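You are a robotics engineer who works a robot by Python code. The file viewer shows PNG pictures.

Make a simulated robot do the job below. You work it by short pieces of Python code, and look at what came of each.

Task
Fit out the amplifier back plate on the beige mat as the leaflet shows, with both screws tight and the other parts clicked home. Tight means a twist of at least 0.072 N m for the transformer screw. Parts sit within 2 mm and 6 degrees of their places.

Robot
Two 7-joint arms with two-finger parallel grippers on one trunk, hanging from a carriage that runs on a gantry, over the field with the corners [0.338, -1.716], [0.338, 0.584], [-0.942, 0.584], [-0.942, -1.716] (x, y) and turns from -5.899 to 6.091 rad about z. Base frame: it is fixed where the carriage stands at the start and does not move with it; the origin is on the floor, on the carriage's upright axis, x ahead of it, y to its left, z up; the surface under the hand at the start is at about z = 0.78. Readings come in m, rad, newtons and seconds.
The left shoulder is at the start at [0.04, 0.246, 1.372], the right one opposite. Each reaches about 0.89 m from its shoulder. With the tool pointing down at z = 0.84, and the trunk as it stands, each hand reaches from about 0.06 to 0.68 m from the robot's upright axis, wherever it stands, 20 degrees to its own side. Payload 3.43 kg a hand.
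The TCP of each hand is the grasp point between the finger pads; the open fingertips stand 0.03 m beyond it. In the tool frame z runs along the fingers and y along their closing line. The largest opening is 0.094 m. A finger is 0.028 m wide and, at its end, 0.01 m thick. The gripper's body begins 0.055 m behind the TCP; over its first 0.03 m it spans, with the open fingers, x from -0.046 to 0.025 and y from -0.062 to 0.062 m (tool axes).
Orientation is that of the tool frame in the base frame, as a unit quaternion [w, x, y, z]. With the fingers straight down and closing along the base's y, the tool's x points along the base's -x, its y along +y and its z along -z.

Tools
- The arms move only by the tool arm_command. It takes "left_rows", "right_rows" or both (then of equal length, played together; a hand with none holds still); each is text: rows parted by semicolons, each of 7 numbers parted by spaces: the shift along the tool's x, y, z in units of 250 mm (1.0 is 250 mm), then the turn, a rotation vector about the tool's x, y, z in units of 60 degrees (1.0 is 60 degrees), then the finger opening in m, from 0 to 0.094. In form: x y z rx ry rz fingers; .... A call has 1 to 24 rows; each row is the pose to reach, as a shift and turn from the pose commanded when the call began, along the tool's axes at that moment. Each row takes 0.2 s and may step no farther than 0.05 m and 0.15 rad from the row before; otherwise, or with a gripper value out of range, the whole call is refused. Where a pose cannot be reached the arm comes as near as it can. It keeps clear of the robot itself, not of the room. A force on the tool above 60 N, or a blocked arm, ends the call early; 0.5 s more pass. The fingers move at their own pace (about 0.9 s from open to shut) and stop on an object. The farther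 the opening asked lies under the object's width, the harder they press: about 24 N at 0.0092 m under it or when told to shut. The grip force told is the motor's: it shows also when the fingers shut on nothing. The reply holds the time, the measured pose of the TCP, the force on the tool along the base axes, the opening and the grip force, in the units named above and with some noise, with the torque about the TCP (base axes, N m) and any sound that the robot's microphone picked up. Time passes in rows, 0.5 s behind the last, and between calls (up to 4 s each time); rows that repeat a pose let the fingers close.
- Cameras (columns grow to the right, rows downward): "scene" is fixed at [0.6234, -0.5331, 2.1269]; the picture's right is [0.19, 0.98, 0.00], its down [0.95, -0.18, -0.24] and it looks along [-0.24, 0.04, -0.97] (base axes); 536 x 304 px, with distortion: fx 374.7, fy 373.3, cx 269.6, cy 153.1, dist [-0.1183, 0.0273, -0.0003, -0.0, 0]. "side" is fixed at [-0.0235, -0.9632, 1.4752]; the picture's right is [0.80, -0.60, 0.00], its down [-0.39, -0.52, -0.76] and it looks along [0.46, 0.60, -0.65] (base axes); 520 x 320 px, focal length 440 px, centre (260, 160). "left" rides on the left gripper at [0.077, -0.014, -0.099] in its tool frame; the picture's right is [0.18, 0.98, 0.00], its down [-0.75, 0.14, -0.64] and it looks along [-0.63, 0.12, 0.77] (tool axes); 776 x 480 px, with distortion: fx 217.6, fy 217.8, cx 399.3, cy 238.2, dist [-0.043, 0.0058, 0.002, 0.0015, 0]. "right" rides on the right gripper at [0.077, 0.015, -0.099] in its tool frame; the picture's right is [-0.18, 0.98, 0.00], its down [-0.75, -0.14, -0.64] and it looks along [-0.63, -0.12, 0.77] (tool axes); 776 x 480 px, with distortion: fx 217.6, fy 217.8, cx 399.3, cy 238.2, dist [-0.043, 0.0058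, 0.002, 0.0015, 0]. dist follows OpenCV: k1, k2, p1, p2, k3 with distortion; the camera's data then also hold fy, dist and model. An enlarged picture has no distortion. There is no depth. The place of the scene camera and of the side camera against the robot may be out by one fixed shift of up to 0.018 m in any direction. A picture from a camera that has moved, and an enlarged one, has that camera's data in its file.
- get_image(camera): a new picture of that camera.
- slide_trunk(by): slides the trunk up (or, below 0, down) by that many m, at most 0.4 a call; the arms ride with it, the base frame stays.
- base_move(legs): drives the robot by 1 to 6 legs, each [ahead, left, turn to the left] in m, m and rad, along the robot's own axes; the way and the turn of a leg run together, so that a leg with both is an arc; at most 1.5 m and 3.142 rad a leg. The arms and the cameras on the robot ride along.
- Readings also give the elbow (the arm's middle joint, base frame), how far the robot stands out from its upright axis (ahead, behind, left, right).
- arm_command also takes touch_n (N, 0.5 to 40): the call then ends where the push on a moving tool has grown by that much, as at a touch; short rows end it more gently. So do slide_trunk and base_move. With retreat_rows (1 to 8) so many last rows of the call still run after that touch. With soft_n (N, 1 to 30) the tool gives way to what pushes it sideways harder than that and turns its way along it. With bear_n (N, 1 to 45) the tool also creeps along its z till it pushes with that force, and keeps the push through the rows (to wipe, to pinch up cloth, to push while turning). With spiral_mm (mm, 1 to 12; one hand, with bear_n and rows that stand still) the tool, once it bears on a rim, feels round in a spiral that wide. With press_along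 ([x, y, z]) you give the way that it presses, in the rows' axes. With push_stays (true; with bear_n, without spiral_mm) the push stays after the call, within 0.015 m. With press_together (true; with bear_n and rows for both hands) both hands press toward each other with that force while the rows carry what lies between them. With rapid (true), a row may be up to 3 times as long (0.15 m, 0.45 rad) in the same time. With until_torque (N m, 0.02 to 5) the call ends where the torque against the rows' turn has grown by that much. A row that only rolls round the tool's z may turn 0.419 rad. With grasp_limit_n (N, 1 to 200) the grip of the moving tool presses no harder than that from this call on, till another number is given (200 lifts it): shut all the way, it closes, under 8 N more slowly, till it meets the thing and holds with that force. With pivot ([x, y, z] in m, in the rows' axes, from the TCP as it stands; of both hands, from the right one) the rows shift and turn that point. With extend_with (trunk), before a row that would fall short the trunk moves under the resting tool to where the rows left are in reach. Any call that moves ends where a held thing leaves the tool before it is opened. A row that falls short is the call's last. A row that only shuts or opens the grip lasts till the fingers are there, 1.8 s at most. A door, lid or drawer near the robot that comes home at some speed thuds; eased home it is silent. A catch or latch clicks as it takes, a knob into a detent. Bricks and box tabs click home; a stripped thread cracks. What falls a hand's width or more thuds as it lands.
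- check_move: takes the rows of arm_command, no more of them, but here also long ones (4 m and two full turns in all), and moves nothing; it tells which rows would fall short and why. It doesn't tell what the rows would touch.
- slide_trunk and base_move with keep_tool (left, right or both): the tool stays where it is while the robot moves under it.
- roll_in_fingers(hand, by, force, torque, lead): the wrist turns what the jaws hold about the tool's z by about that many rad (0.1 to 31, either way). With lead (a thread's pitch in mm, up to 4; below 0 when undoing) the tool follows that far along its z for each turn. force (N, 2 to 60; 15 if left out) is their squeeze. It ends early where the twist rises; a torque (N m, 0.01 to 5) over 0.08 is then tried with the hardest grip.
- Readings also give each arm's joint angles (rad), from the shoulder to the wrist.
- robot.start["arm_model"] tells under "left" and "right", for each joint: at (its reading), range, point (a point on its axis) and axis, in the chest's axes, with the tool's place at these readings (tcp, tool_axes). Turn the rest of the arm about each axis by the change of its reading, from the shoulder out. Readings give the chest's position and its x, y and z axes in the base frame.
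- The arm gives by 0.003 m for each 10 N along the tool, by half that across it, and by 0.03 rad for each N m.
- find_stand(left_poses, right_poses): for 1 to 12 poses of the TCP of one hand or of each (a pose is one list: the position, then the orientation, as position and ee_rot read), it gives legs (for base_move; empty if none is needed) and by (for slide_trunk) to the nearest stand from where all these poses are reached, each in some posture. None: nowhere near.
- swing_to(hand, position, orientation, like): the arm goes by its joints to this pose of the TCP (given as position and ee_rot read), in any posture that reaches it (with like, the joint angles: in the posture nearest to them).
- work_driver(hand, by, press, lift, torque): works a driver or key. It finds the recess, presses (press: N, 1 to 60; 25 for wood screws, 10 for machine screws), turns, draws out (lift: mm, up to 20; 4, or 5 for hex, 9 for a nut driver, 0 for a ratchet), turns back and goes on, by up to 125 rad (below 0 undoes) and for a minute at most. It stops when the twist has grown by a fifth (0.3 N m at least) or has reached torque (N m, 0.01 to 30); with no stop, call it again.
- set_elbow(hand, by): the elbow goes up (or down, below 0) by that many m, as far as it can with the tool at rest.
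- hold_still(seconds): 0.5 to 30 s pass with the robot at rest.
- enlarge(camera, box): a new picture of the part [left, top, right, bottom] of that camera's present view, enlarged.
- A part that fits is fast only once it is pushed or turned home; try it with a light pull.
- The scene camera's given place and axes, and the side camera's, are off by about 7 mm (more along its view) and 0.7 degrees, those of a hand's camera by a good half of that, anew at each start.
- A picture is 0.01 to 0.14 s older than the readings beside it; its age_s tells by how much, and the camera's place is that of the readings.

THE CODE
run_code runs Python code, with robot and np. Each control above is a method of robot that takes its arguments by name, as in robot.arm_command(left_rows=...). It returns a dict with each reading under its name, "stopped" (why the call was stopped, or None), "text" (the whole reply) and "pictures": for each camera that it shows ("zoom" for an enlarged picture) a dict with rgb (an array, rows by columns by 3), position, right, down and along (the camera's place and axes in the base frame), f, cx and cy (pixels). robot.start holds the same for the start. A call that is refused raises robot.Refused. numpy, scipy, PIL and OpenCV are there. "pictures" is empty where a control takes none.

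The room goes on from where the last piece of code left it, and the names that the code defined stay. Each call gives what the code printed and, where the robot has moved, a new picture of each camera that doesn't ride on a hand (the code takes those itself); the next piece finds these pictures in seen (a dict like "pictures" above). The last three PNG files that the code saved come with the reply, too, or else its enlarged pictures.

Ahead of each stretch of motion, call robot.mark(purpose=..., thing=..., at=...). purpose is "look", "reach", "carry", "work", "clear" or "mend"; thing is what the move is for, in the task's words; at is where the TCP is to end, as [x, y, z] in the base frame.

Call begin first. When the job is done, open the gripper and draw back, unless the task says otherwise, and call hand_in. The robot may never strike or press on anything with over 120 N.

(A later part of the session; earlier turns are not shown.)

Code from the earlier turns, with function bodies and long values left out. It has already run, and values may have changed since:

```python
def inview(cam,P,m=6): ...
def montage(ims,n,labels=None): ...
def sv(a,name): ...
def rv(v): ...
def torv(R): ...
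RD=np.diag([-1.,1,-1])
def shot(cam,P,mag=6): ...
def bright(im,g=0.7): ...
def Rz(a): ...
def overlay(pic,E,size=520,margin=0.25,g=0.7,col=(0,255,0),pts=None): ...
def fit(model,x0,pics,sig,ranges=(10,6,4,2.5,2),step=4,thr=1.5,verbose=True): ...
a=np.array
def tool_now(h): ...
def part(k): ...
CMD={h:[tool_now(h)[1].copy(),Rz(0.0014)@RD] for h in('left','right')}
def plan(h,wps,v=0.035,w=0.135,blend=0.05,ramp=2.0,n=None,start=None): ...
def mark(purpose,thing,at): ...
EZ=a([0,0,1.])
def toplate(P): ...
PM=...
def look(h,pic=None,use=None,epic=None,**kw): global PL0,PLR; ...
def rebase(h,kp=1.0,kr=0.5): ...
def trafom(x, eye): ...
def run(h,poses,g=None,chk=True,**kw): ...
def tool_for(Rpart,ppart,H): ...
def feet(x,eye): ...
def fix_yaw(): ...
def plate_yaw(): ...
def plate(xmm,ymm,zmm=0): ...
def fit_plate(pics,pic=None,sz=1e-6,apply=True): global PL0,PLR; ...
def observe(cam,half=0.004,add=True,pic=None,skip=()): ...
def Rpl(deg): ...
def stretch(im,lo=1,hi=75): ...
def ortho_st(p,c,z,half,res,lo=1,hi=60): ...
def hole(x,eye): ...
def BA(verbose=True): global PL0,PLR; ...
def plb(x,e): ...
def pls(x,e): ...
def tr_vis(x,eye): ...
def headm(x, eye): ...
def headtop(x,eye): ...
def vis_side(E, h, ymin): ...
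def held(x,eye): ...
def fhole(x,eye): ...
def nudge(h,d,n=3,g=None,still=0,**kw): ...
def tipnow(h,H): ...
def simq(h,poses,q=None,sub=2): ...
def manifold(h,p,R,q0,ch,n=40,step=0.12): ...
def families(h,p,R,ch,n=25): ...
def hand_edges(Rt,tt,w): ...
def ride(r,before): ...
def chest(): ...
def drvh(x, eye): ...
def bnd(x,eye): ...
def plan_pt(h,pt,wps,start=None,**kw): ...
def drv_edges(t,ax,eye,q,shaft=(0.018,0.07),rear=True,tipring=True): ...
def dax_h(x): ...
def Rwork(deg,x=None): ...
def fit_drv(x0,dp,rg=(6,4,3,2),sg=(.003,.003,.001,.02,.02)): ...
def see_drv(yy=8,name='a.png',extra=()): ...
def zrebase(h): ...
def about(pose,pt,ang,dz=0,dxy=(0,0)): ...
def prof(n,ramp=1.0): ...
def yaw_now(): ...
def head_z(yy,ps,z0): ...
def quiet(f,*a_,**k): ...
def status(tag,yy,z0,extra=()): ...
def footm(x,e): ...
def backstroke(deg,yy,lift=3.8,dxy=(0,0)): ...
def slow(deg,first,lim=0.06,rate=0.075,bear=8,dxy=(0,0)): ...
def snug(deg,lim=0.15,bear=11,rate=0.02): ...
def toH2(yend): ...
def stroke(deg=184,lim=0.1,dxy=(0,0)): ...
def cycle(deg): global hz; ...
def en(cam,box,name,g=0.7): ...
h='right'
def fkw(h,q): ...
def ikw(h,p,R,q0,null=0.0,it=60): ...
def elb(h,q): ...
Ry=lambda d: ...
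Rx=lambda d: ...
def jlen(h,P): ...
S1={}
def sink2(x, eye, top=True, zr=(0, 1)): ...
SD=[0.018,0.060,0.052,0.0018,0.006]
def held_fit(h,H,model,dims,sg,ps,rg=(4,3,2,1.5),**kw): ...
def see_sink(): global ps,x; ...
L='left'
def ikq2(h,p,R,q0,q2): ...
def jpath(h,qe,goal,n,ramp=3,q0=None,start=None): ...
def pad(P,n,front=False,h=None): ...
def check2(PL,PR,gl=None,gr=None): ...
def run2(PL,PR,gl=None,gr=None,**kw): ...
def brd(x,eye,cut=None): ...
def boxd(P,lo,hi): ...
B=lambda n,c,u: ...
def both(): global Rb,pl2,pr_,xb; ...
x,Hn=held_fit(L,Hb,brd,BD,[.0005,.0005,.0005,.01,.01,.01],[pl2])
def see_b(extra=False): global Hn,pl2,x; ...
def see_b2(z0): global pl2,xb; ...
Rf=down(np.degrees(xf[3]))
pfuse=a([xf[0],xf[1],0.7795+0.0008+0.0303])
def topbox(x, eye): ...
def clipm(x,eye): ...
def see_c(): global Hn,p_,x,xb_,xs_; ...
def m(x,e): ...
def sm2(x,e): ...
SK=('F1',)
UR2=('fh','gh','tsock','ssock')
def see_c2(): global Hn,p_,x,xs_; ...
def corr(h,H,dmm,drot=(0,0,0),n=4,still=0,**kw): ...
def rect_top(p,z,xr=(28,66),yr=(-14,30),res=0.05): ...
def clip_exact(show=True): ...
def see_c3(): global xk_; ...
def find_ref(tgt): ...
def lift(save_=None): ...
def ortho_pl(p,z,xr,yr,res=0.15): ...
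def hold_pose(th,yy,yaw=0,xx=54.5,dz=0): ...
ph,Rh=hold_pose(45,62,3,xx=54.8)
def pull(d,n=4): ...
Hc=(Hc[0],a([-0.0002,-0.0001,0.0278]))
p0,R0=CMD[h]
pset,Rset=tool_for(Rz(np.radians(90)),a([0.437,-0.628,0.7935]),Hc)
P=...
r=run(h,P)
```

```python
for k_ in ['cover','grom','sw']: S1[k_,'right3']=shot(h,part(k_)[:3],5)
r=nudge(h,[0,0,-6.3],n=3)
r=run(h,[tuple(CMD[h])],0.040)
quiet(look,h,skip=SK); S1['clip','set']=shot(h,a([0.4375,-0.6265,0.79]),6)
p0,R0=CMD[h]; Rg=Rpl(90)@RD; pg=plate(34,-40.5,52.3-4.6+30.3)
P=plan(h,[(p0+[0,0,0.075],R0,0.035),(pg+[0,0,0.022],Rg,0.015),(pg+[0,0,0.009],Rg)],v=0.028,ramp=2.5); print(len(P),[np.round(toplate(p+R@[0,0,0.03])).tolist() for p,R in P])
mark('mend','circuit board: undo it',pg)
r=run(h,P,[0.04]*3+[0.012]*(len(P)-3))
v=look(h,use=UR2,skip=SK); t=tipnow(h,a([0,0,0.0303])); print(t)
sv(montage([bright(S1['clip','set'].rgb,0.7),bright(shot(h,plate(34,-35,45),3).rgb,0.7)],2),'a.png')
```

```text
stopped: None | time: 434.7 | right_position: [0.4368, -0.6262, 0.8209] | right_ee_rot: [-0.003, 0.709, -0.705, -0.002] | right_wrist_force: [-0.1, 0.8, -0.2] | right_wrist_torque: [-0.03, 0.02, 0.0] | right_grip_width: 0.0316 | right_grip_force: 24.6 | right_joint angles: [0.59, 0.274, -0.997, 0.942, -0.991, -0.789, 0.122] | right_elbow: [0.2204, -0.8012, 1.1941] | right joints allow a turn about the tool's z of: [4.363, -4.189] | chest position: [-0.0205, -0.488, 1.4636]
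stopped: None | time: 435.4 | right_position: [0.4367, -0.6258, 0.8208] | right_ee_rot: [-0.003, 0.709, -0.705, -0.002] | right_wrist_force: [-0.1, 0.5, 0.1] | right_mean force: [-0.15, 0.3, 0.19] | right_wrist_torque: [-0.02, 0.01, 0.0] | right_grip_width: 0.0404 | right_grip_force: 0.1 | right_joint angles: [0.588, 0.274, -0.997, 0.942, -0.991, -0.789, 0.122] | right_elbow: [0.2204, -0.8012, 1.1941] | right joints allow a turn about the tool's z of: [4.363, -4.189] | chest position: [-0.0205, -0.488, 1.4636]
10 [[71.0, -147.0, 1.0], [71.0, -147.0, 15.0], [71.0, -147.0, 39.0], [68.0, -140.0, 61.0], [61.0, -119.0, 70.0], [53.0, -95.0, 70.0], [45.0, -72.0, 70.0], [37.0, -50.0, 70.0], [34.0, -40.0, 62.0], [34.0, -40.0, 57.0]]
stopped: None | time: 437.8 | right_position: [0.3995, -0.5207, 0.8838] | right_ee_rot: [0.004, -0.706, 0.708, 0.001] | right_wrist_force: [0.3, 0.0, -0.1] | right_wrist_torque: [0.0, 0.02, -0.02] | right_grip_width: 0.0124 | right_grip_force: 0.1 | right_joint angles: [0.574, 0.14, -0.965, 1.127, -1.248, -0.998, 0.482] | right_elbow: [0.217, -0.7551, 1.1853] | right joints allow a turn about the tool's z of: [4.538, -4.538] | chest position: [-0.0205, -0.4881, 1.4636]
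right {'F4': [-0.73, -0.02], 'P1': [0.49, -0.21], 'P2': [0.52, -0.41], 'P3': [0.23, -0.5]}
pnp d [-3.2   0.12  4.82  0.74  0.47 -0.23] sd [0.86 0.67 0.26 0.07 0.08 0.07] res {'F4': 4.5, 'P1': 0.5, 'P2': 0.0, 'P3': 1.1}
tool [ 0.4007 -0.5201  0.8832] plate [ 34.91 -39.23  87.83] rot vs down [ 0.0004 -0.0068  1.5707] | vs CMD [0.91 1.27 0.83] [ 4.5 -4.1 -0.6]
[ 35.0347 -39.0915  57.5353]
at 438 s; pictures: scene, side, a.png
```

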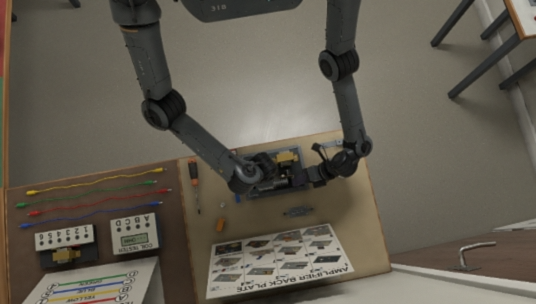

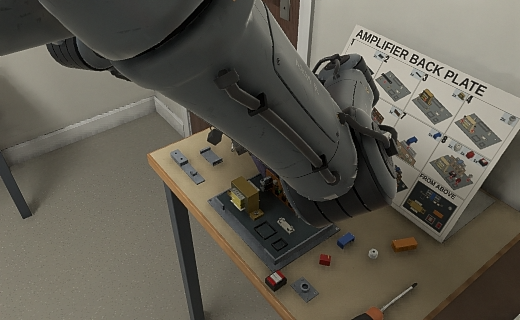

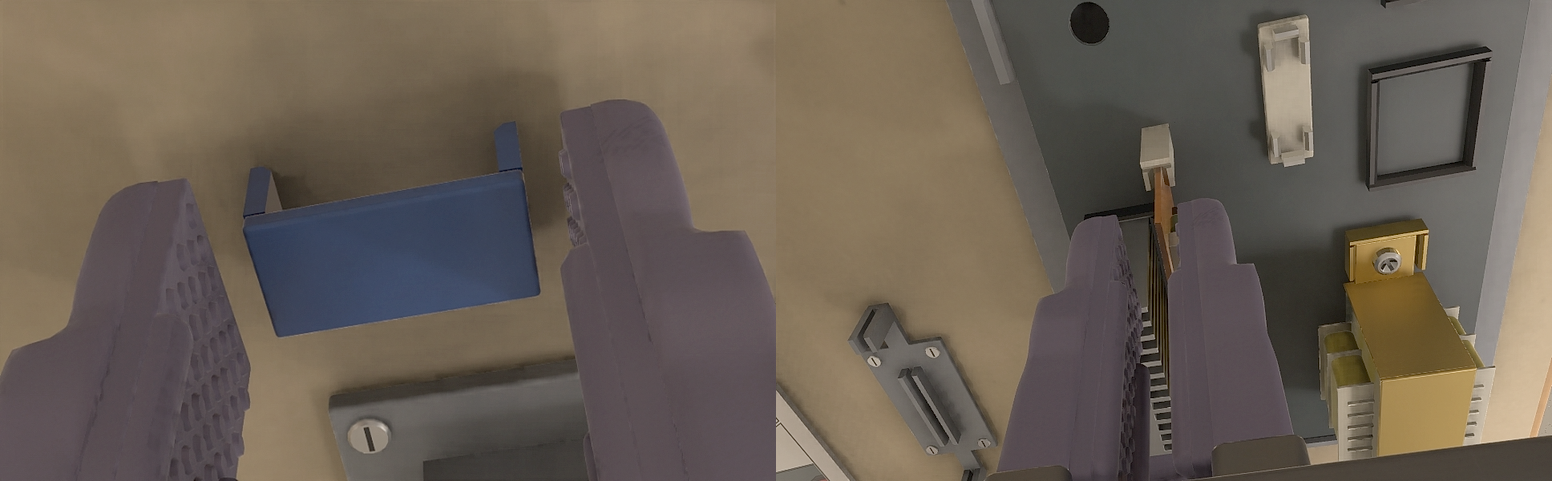

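```python
r=nudge(h,[-0.6,-0.7,-9.7],n=4,touch_n=4)
SK=('F1','F4')
v=quiet(look,h,use=UR2,skip=SK); t=tipnow(h,a([0,0,0.0303])); print(t)
assert not r['stopped'] and abs(t[0]-34)<1.0 and 46.6<t[2]<48.8
r=run(h,[tuple(CMD[h])],0.0)
r=pull([0.4,0.3,5.2])
v=quiet(look,h,use=UR2,skip=SK); t=tipnow(h,a([0,0,0.0303])); print(t)
sv(montage([bright(shot(L,plate(34,30,30),3).rgb,0.6),bright(shot(h,plate(34,-35,30),4).rgb,0.7)],2),'a.png')
```

```text
stopped: None | time: 439.5 | right_position: [0.3991, -0.5231, 0.8739] | right_ee_rot: [0.005, -0.706, 0.708, 0.001] | right_wrist_force: [0.5, 1.1, 3.3] | right_wrist_torque: [0.04, 0.03, -0.01] | right_grip_width: 0.0124 | right_grip_force: 0.1 | right_joint angles: [0.569, 0.143, -0.986, 1.11, -1.196, -0.983, 0.443] | right_elbow: [0.2161, -0.7583, 1.1881] | right joints allow a turn about the tool's z of: [4.538, -4.538] | chest position: [-0.0204, -0.488, 1.4637]
[ 33.715  -39.9063  47.0398]
stopped: None | time: 440.5 | right_position: [0.3993, -0.5231, 0.874] | right_ee_rot: [0.002, -0.706, 0.708, 0.0] | right_wrist_force: [0.1, 0.7, 2.4] | right_mean force: [-0.65, 0.16, 2.98] | right_wrist_torque: [-0.08, 0.0, 0.01] | right_grip_width: 0.0007 | right_grip_force: 23.0 | right_joint angles: [0.572, 0.138, -0.984, 1.101, -1.203, -0.986, 0.447] | right_elbow: [0.22, -0.7561, 1.1888] | right joints allow a turn about the tool's z of: [4.538, -4.538] | chest position: [-0.0204, -0.488, 1.4636]
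441.8 None pop R [-0.11, 0.08, -0.35] [-0.01, -0.07, 0.01] 0.0007 L [-7.3, 0.7, 25.4] 25
right, up (mm): {'pcb corner': (-2.99, 10.38, 0.51)}
[ 33.5722 -40.461   51.1789]
at 442 s; pictures: scene, side, a.png
```

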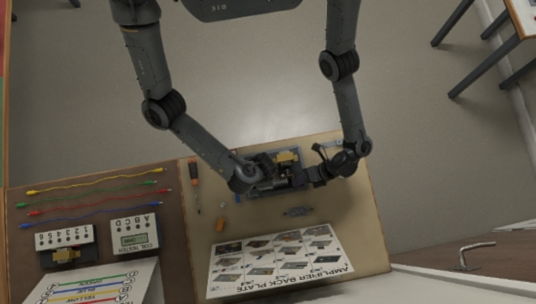

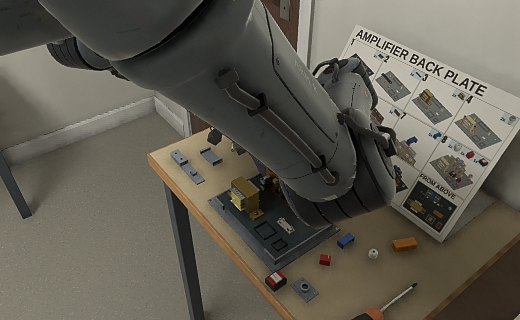

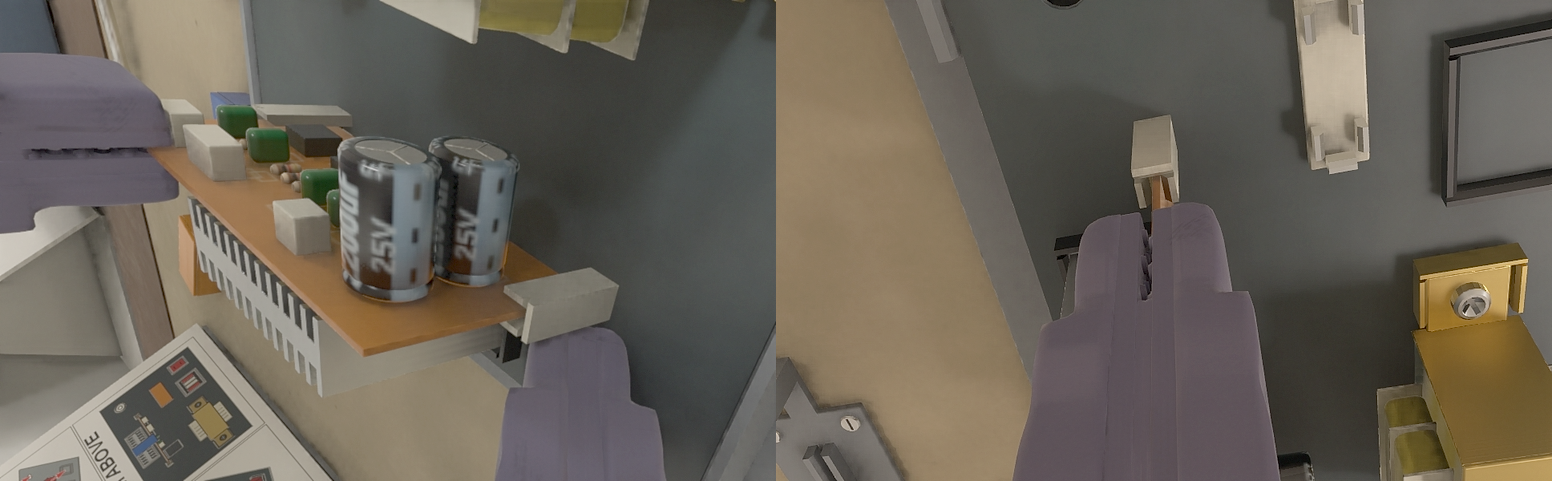

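```python
r=run(h,[tuple(CMD[h])],0.012)
rebase(h,0.4,0.3)
p0,R0=CMD[h]; Rg=Rpl(179.9)@RD; pg=plate(52.5,8,52.05-15+30.3)
P=plan(h,[(p0+[0,0,0.018],R0,0.008),(pg+[0,-0.004,0.032],Rpl(172)@RD,0.006),(pg+[0,0,0.021],Rg)],v=0.028,w=0.14,ramp=2.0); print(len(P))
mark('mend','heat sink: undo it',pg)
r=run(h,P,list(np.interp(np.arange(len(P)),[2,9],[0.012,0.071]))); print(r['left_wrist_force'],r.get('left_still pressing with'))
v=look(h,use=('gh','post1'),skip=('F1',),epic='b.png'); t=tipnow(h,a([0,0,0.0303])); print(t)
ps=[shot(h,plate(50.5,8,30),3)]
x=fit(lambda x,e:sink2(x,e,zr=(0.3,1)),np.r_[plate(50.5,8,0.05),torv(Rpl(0)),SD],ps,[.001,.001,.0002,.001,.001,.005]+[1e-7]*5,(4,3,2,1.5),step=3); print(toplate(x[:3]))
sv(montage([bright(shot(L,plate(34,30,70),1.6).rgb,0.6),overlay(ps[0],sink2(x,ps[0].t),480,0.3)],2),'a.png')
```

```text
stopped: None | time: 442.8 | right_position: [0.3992, -0.5217, 0.8794] | right_ee_rot: [0.002, -0.706, 0.708, 0.001] | right_wrist_force: [0.2, 0.2, 0.3] | right_mean force: [-0.14, -0.17, -0.12] | right_wrist_torque: [0.03, -0.05, 0.0] | right_grip_width: 0.0117 | right_grip_force: 0.1 | right_joint angles: [0.571, 0.14, -0.974, 1.117, -1.229, -0.995, 0.466] | right_elbow: [0.2178, -0.7544, 1.19] | right joints allow a turn about the tool's z of: [4.538, -4.538] | chest position: [-0.0205, -0.488, 1.4636]
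rebase [-0.27  0.43 -1.02] [ 0.5 -1.5 -2.2]
14
stopped: None | time: 446.1 | right_position: [0.4197, -0.4729, 0.8841] | right_ee_rot: [-0.001, 1.0, -0.001, 0.001] | right_wrist_force: [-0.1, 0.7, -0.9] | right_wrist_torque: [-0.02, 0.01, -0.01] | right_grip_width: 0.0704 | right_grip_force: 0.0 | right_joint angles: [0.846, 0.017, -1.403, 0.927, -1.173, -0.644, -0.86] | right_elbow: [0.2811, -0.709, 1.2424] | right joints allow a turn about the tool's z of: [4.887, -2.967] | chest position: [-0.0205, -0.4881, 1.4636]
[-6.5, 2.0, 22.9] 25
right {'F3': [-0.88, 1.11], 'F4': [-1.37, 0.65], 'G1': [-1.92, 0.67], 'G2': [-1.86, 0.63], 'G3': [-1.84, 0.64], 'G4': [-1.9, 0.61], 'P1': [-0.89, 0.83], 'P2': [-0.84, 0.76]}
pnp d [-0.94 -0.61  2.07  0.35 -0.46 -0.31] sd [0.63 0.66 0.16 0.07 0.08 0.05] res {'F3': 1.9, 'F4': 2.9, 'G1': 0.6, 'G2': 0.5, 'G3': 0.1, 'G4': 0.4, 'P1': 0.2, 'P2': 0.7}
tool [ 0.4194 -0.4732  0.884 ] plate [53.64  7.67 88.69] rot vs down [-0.0048 -0.0017  3.1414] | vs CMD [ 1.14 -0.32  0.34] [ 1.1 -3.1  0.9]
[53.7367  7.7075 58.3913]
fit [ 0.4164 -0.4731  0.7953 -0.0001  0.0003 -0.0015  0.018   0.06    0.052   0.0018  0.006 ] med 0.24 n 920
[50.6432  7.7828  0.0036]
at 446 s; pictures: scene, side, b.png, a.png
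```

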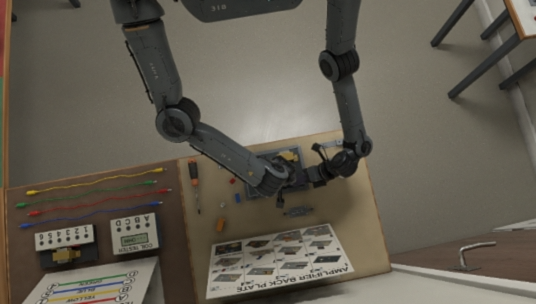

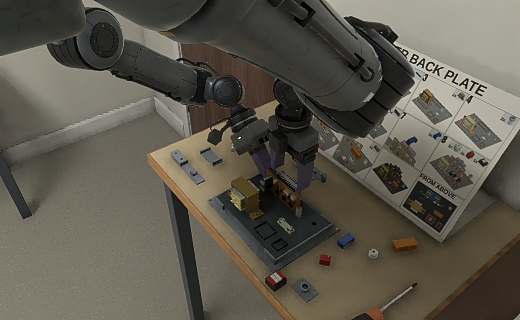

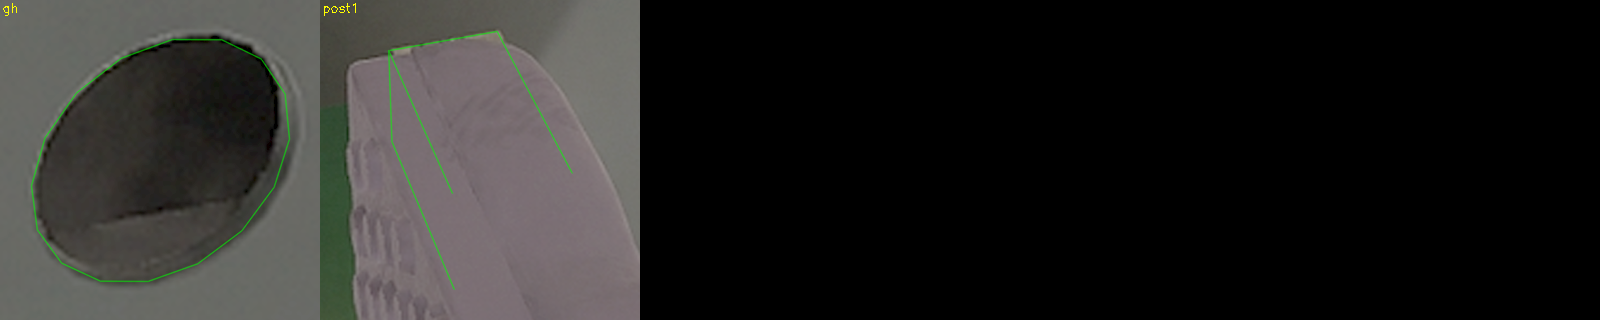

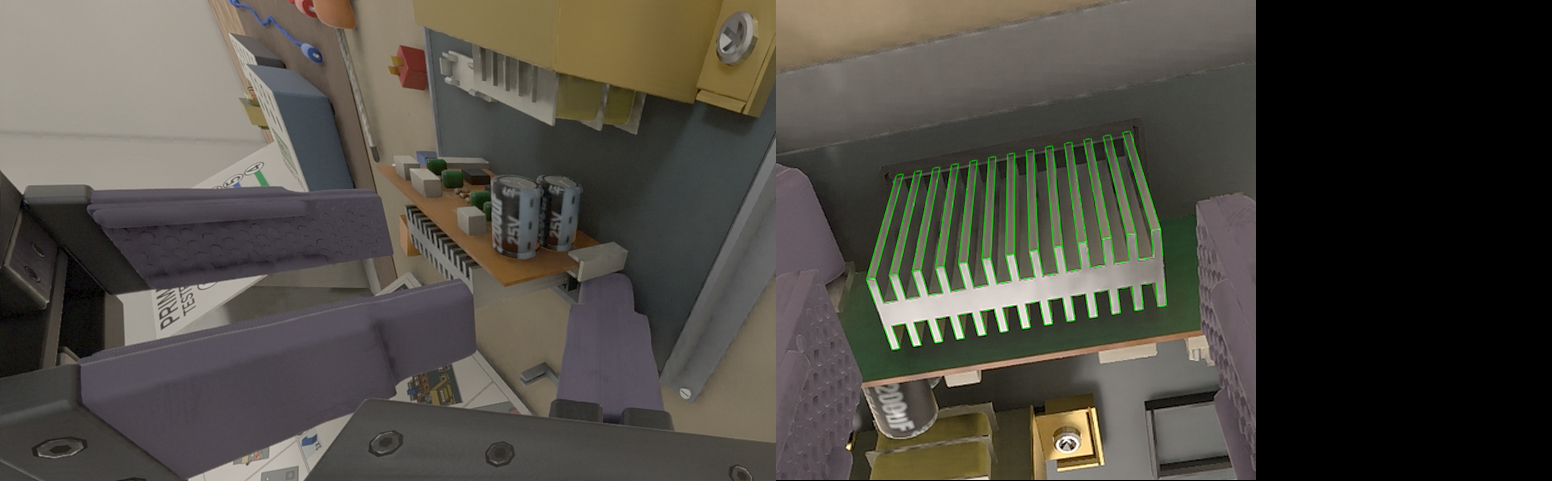

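```python
def see_s(H=None,zr=(0.3,1),**kw):
    global x,ps,Hn
    v=quiet(look,h,**kw); Rt,tt=tool_now(h); t=tipnow(h,a([0,0,0.0303]))
    if H is None:
        ps=[shot(h,plate(50.5,8,30),3),shot('side',plate(50.5,8,30),5)]
        x=fit(lambda x,e:sink2(x,e,zr=zr),np.r_[plate(50.5,8,0.05),torv(Rpl(0)),SD],ps[:1],[.001,.001,.0002,.001,.001,.005]+[1e-7]*5,(4,3,2,1.5),step=3,verbose=False)
        print('tip',np.round(t,2),'sink',np.round(toplate(x[:3]),2))
    else:
        c=tt+Rt@(H[1]-[0,0,0.026]); ps=[shot(h,c,3),shot('side',c,5)]
        x,Hn=held_fit(h,H,lambda x,e:sink2(x,e,zr=zr),SD,[.001,.001,.0005,.01,.01,.02],ps[:1],step=3,verbose=False); w=rv(x[3:6]); w=w if w[0,0]>0 else w@Rz(np.pi)
        print('tip',np.round(t,2),'rot',np.round(torv(w@Rpl(0).T)*1000,1))
    print('vs CMD',np.round((tt-CMD[h][0])*1000,2),np.round(torv(Rt@CMD[h][1].T)*1000,1))
    sv(montage([overlay(p,sink2(x,p.t)+PM['hsock'][1](p.t),600,0.2) for p in ps],2),'a.png')
r=nudge(h,[-2.3,0,-3.0],n=3)
see_s(skip=('F1',))
```

```text
stopped: None | time: 446.9 | right_position: [0.4151, -0.4732, 0.8812] | right_ee_rot: [-0.001, 1.0, -0.002, 0.001] | right_wrist_force: [0.0, 0.0, -0.4] | right_wrist_torque: [0.02, -0.03, 0.01] | right_grip_width: 0.0704 | right_grip_force: 0.1 | right_joint angles: [0.84, 0.019, -1.407, 0.932, -1.168, -0.646, -0.859] | right_elbow: [0.2725, -0.7103, 1.2418] | right joints allow a turn about the tool's z of: [4.887, -2.967] | chest position: [-0.0204, -0.4881, 1.4636]
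tip [50.44  7.91 55.19] sink [50.59  7.63  0.1 ]
vs CMD [ 0.15 -0.16  0.14] [ 2.1 -2.9 -1.3]
at 447 s; pictures: scene, side, a.png
```

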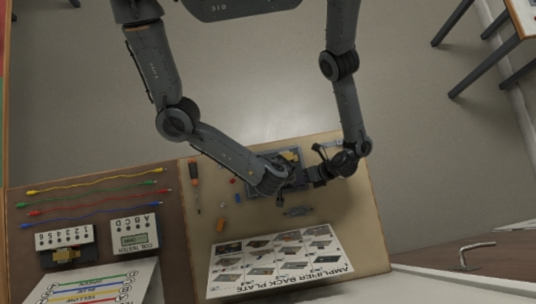

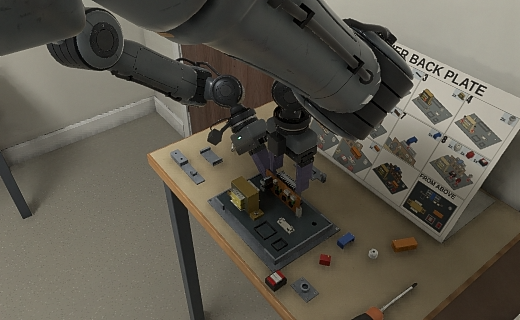

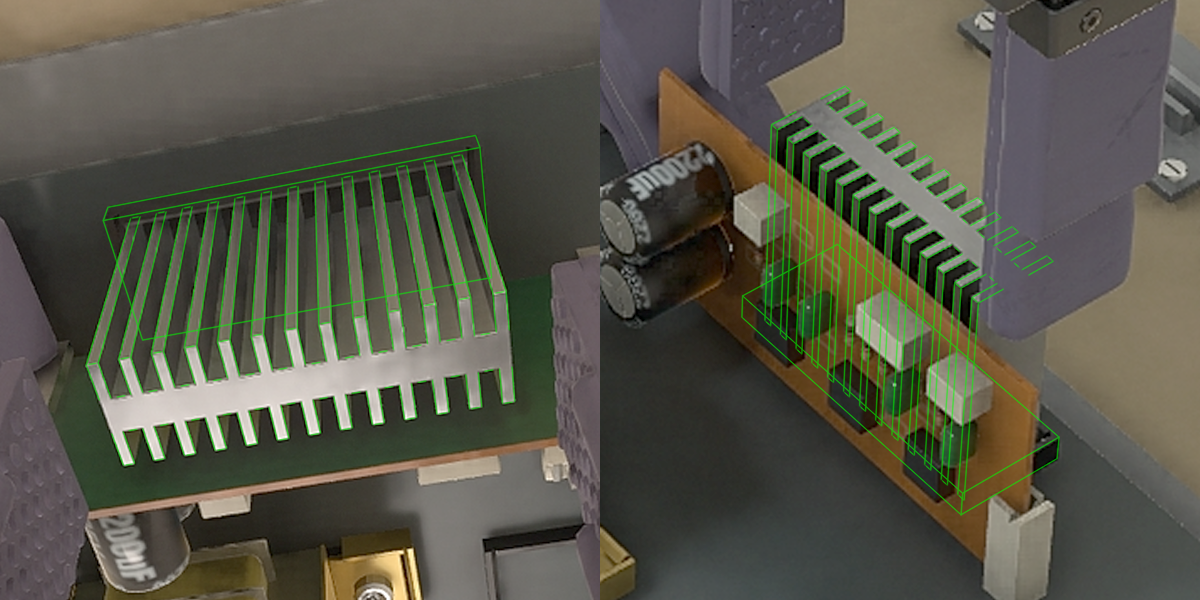

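```python
r=nudge(h,[0,0,-17],n=5,touch_n=3)
see_s(skip=('F1',)); assert not r['stopped']
r=run(h,[tuple(CMD[h])],0.0)
see_s(skip=('F1',)); Rt,tt=tool_now(h); Hs=(Rt.T@rv(x[3:6]),Rt.T@(x[:3]-tt)); print(Hs[1])
r=pull([0.5,0.3,5.5])
see_s(Hs,skip=('F1',))
```

```text
stopped: None | time: 448.4 | right_position: [0.4154, -0.4738, 0.8634] | right_ee_rot: [-0.001, 1.0, -0.002, 0.001] | right_wrist_force: [0.5, -0.3, 0.2] | right_wrist_torque: [-0.01, -0.01, 0.0] | right_grip_width: 0.0704 | right_grip_force: 0.0 | right_joint angles: [0.826, 0.0, -1.429, 0.867, -1.108, -0.627, -0.909] | right_elbow: [0.2699, -0.7037, 1.2387] | right joints allow a turn about the tool's z of: [4.363, -2.793] | chest position: [-0.0204, -0.4881, 1.4636]
tip [49.63  7.09 37.33] sink [50.52  7.66  0.09]
vs CMD [-0.69 -0.94 -0.72] [ 1.  -4.  -1.8]
stopped: None | time: 449.7 | right_position: [0.4159, -0.4734, 0.8637] | right_ee_rot: [-0.002, 1.0, -0.002, 0.001] | right_wrist_force: [1.2, 0.4, -0.3] | right_mean force: [0.09, 0.55, 0.17] | right_wrist_torque: [-0.05, -0.01, 0.03] | right_grip_width: 0.0593 | right_grip_force: 23.5 | right_joint angles: [0.826, 0.0, -1.429, 0.867, -1.107, -0.625, -0.911] | right_elbow: [0.2701, -0.7042, 1.2383] | right joints allow a turn about the tool's z of: [4.363, -2.793] | chest position: [-0.0204, -0.488, 1.4636]
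tip [50.03  7.57 37.52] sink [50.51  7.65  0.03]
vs CMD [-0.31 -0.54 -0.53] [ 3.5 -4.4 -1.7]
[0.0003 0.0001 0.0678]
451.0 None pop R [0.39, 0.26, -0.53] [-0.01, -0.02, -0.02] 0.0593 L [-7.2, 1.2, 23.9] 25
right, up (mm): {'pcb corner': (0.62, -0.7, 0.83), 'white': (0.57, 0.92, 0.97), 'sink end': (-3.96, 8.48, 0.34), 'post': (0.18, 0.04, 0.94)}
in hand [ 0.36  0.05 67.78] d [ 0.04  0.   -0.01] [0.1 0.9 0.2] | plate [50.87  7.26  6.01]
tip [50.34  7.18 43.49] rot [ 0.6 -1.3 -3.1]
vs CMD [-0.5  -1.23 -0.06] [ 3.5 -4.6 -1.3]
at 451 s; pictures: scene, side, a.png
```

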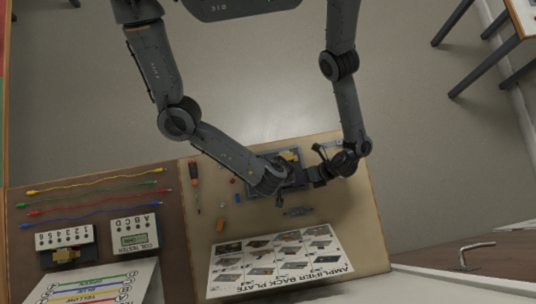

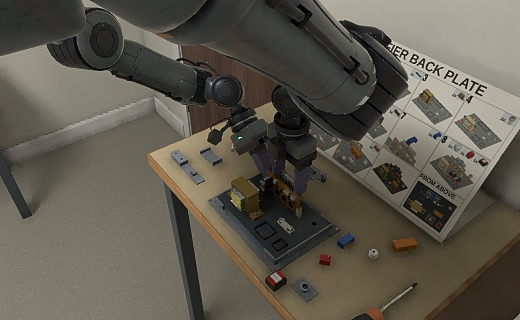

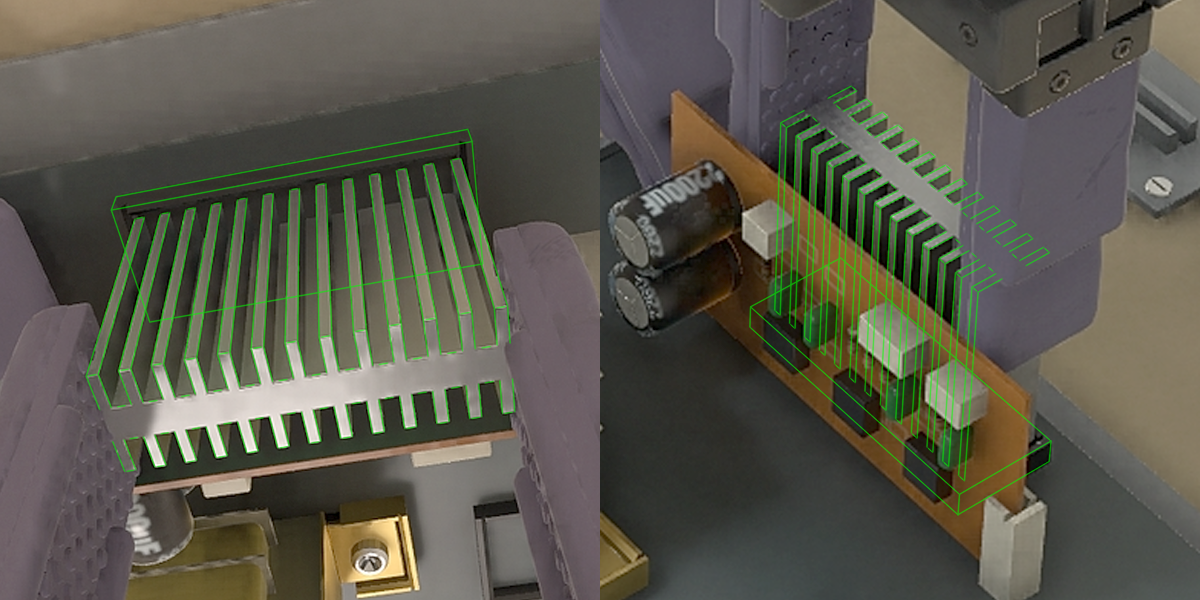

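```python
p0,R0=CMD[h]; pu=p0+[0.002,0.0008,0.058]
PR=plan(h,[(pu,R0)],n=6,ramp=2)+[(pu,R0@rv(EZ*np.pi*0.999*s)) for s in prof(13,2)]
pl0,Rl0=CMD[L]
PL=plan(L,[(pl0+[0,0.003,0.022],Rl0,0.008),(pl0+[0,0.05,0.04],Rl0,0.03),(pfuse+[0,0,0.045],Rf)],n=len(PR),ramp=3)
mark('mend','heat sink: turn it round',pu)
r=run2(PL,PR,[0]*10+[0.018]*(len(PR)-10),None)
see_s(Hs,zr=(0,1),use=('post1','post2','gh','fh','ssock','tsock'),skip=('F1',))
vL=look(L)
```

```text
stopped: None | time: 456.0 | left_position: [0.4274, -0.2492, 0.8463] | left_ee_rot: [-0.001, -0.455, 0.89, -0.001] | left_wrist_force: [1.2, 0.8, 0.3] | left_wrist_torque: [0.02, -0.04, 0.03] | left_grip_width: 0.018 | left_grip_force: 0.0 | left_joint angles: [0.098, 0.068, -0.023, 1.302, -0.391, -1.384, 1.349] | left_elbow: [0.083, -0.2195, 1.1317] | right_position: [0.4184, -0.4718, 0.9281] | right_ee_rot: [0.0, 0.0, 1.0, 0.001] | right_wrist_force: [-0.2, 0.4, -0.3] | right_wrist_torque: [-0.01, -0.01, -0.02] | right_grip_width: 0.0593 | right_grip_force: 24.2 | right_joint angles: [0.405, -0.12, -0.485, 1.122, -1.178, -1.473, 1.667] | right_elbow: [0.1778, -0.6795, 1.1686] | left joints allow a turn about the tool's z of: [6.283, -2.618] | right joints allow a turn about the tool's z of: [2.618, -6.109] | chest position: [-0.0205, -0.4884, 1.4636]
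in hand [ 0.27  0.04 67.75] d [-0.05 -0.01 -0.04] [ 0.6 -0.8 -0.5] | plate [53.65  9.02 64.96]
tip [ 53.92   8.89 102.41] rot [ 4.9 -5.   1. ]
vs CMD [ 1.22 -0.28  0.86] [ 2.4  0.  -1. ]
left {'S1': [0.24, -0.04], 'S2': [0.19, -0.1], 'P1': [0.09, 0.4], 'P2': [0.1, 0.42]}
pnp d [-0.05  0.02 -0.99  0.37 -0.39 -0.21] sd [0.84 0.8  0.21 0.12 0.1  0.06] res {'S1': 0.3, 'S2': 0.4, 'P1': 0.2, 'P2': 0.3}
tool [ 0.4283 -0.2498  0.8457] plate [ 62.64 231.08  50.36] rot vs down [-0.0009 -0.0002  0.9472] | vs CMD [-0.21 -2.89 -9.92] [-0.7 -0.6 -0.4]
at 456 s; pictures: scene, side, a.png
```

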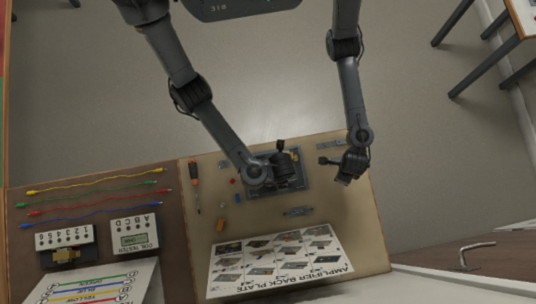

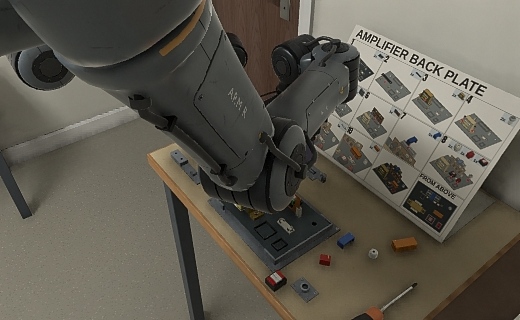

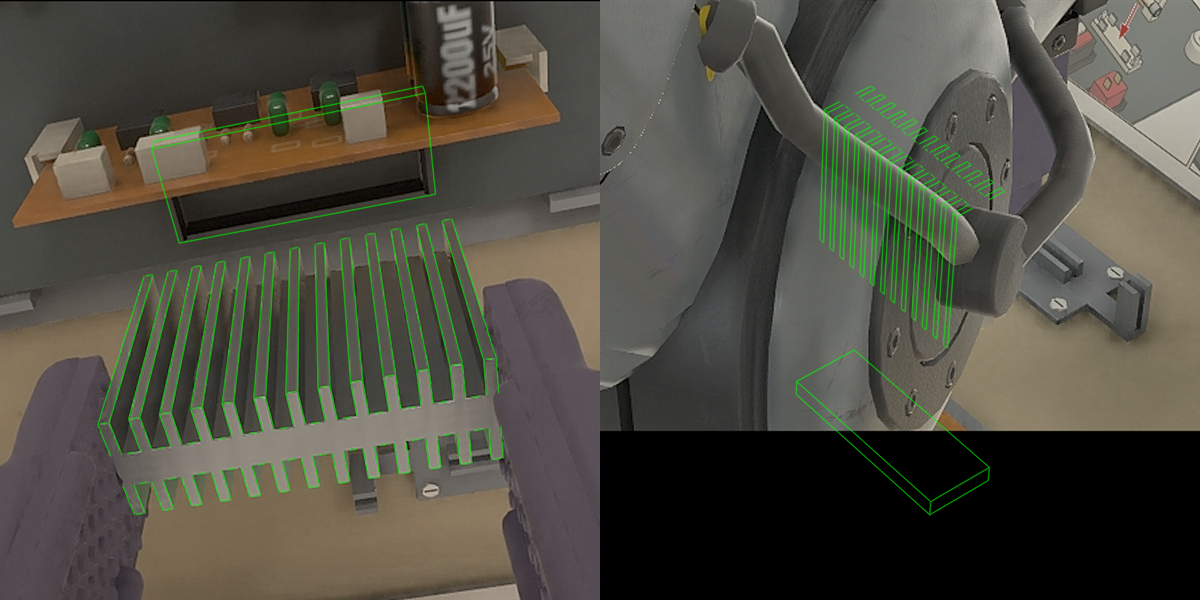

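```python
rebase(L,1.0,0.5)
Hs=Hn
USE=('post1','post2','gh','fh','ssock','tsock')
v=look(h,skip=())
EP={k:shot(h,plate(*PM[k][0]),5) for k in USE if inview(h,plate(*PM[k][0]),-15)}
fit_plate(EP,'b.png')
v=look(h,use=USE)
rebase(h,0.5,0.5)
pt,Rt_=tool_for(Rpl(180),plate(50.6,8,18),Hs); pseat=tool_for(Rpl(180),plate(50.5,8,0),Hs)[0]
mark('carry','heat sink',pseat)
r=run(h,plan(h,[(pt,Rt_)],n=7,ramp=2.5))
see_s(Hs,zr=(0.5,1),use=USE)
```

```text
rebase [-0.21 -2.89 -9.92] [-0.7 -0.6 -0.4]
right {'F1': [-0.5, 1.22], 'F3': [-0.84, 0.66], 'G1': [-0.53, 1.48], 'G2': [-0.54, 1.35], 'G3': [-0.59, 1.35], 'G4': [-0.61, 1.45], 'P3': [-0.92, 0.84]}
pnp d [-0.53  0.19  0.22  0.93 -0.73  0.26] sd [0.59 0.74 0.24 0.14 0.12 0.08] res {'F1': 0.2, 'F3': 0.4, 'G1': 0.4, 'G2': 0.1, 'G3': 0.1, 'G4': 0.3, 'P3': 0.6}
tool [ 0.4196 -0.4725  0.9281] plate [ 53.86   8.37 132.78] rot vs down [ 0.0039 -0.0003  0.0009] | vs CMD [ 1.16 -0.73  0.93] [ 3.9 -0.3 -1.1]
plate moved by [ 0.04 -0.26 -1.09 -0.  ]
PD [-0.06  0.04 -0.66]
right {'F1': [-0.5, 1.22], 'F3': [-0.84, 0.66], 'G1': [-0.53, 1.48], 'G2': [-0.54, 1.35], 'G3': [-0.59, 1.35], 'G4': [-0.61, 1.45], 'P3': [-0.92, 0.84]}
pnp d [-0.45  0.3   0.27  0.94 -0.72  0.29] sd [0.44 0.53 0.15 0.08 0.06 0.06] res {'F1': 0.1, 'F3': 0.5, 'G1': 0.3, 'G2': 0.2, 'G3': 0.1, 'G4': 0.3, 'P3': 0.6}
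tool [ 0.4196 -0.4725  0.9281] plate [ 53.82   8.69 132.81] rot vs down [ 0.004  -0.0002  0.001 ] | vs CMD [ 1.17 -0.72  0.96] [ 4.  -0.2 -1. ]
rebase [ 1.17 -0.72  0.96] [ 4.  -0.2 -1. ]
stopped: None | time: 457.7 | right_position: [0.4151, -0.4721, 0.8814] | right_ee_rot: [-0.001, 0.0, 1.0, 0.001] | right_wrist_force: [0.3, 0.3, -1.3] | right_wrist_torque: [0.0, -0.01, -0.02] | right_grip_width: 0.0593 | right_grip_force: 23.8 | right_joint angles: [0.447, -0.054, -0.677, 1.014, -0.965, -1.279, 1.587] | right_elbow: [0.1873, -0.6971, 1.1711] | right joints allow a turn about the tool's z of: [2.269, -6.109] | chest position: [-0.0205, -0.4884, 1.4636]
in hand [ 0.23  0.06 67.73] d [-0.04  0.02 -0.02] [-0.5 -1.  -0.8] | plate [49.54  8.91 17.62]
tip [49.86  8.74 55.05] rot [ 6.  -3.7  2.5]
vs CMD [-1.29  0.53 -0.39] [ 5.5 -2.8  1.6]
at 458 s; pictures: scene, side, b.png, a.png
```

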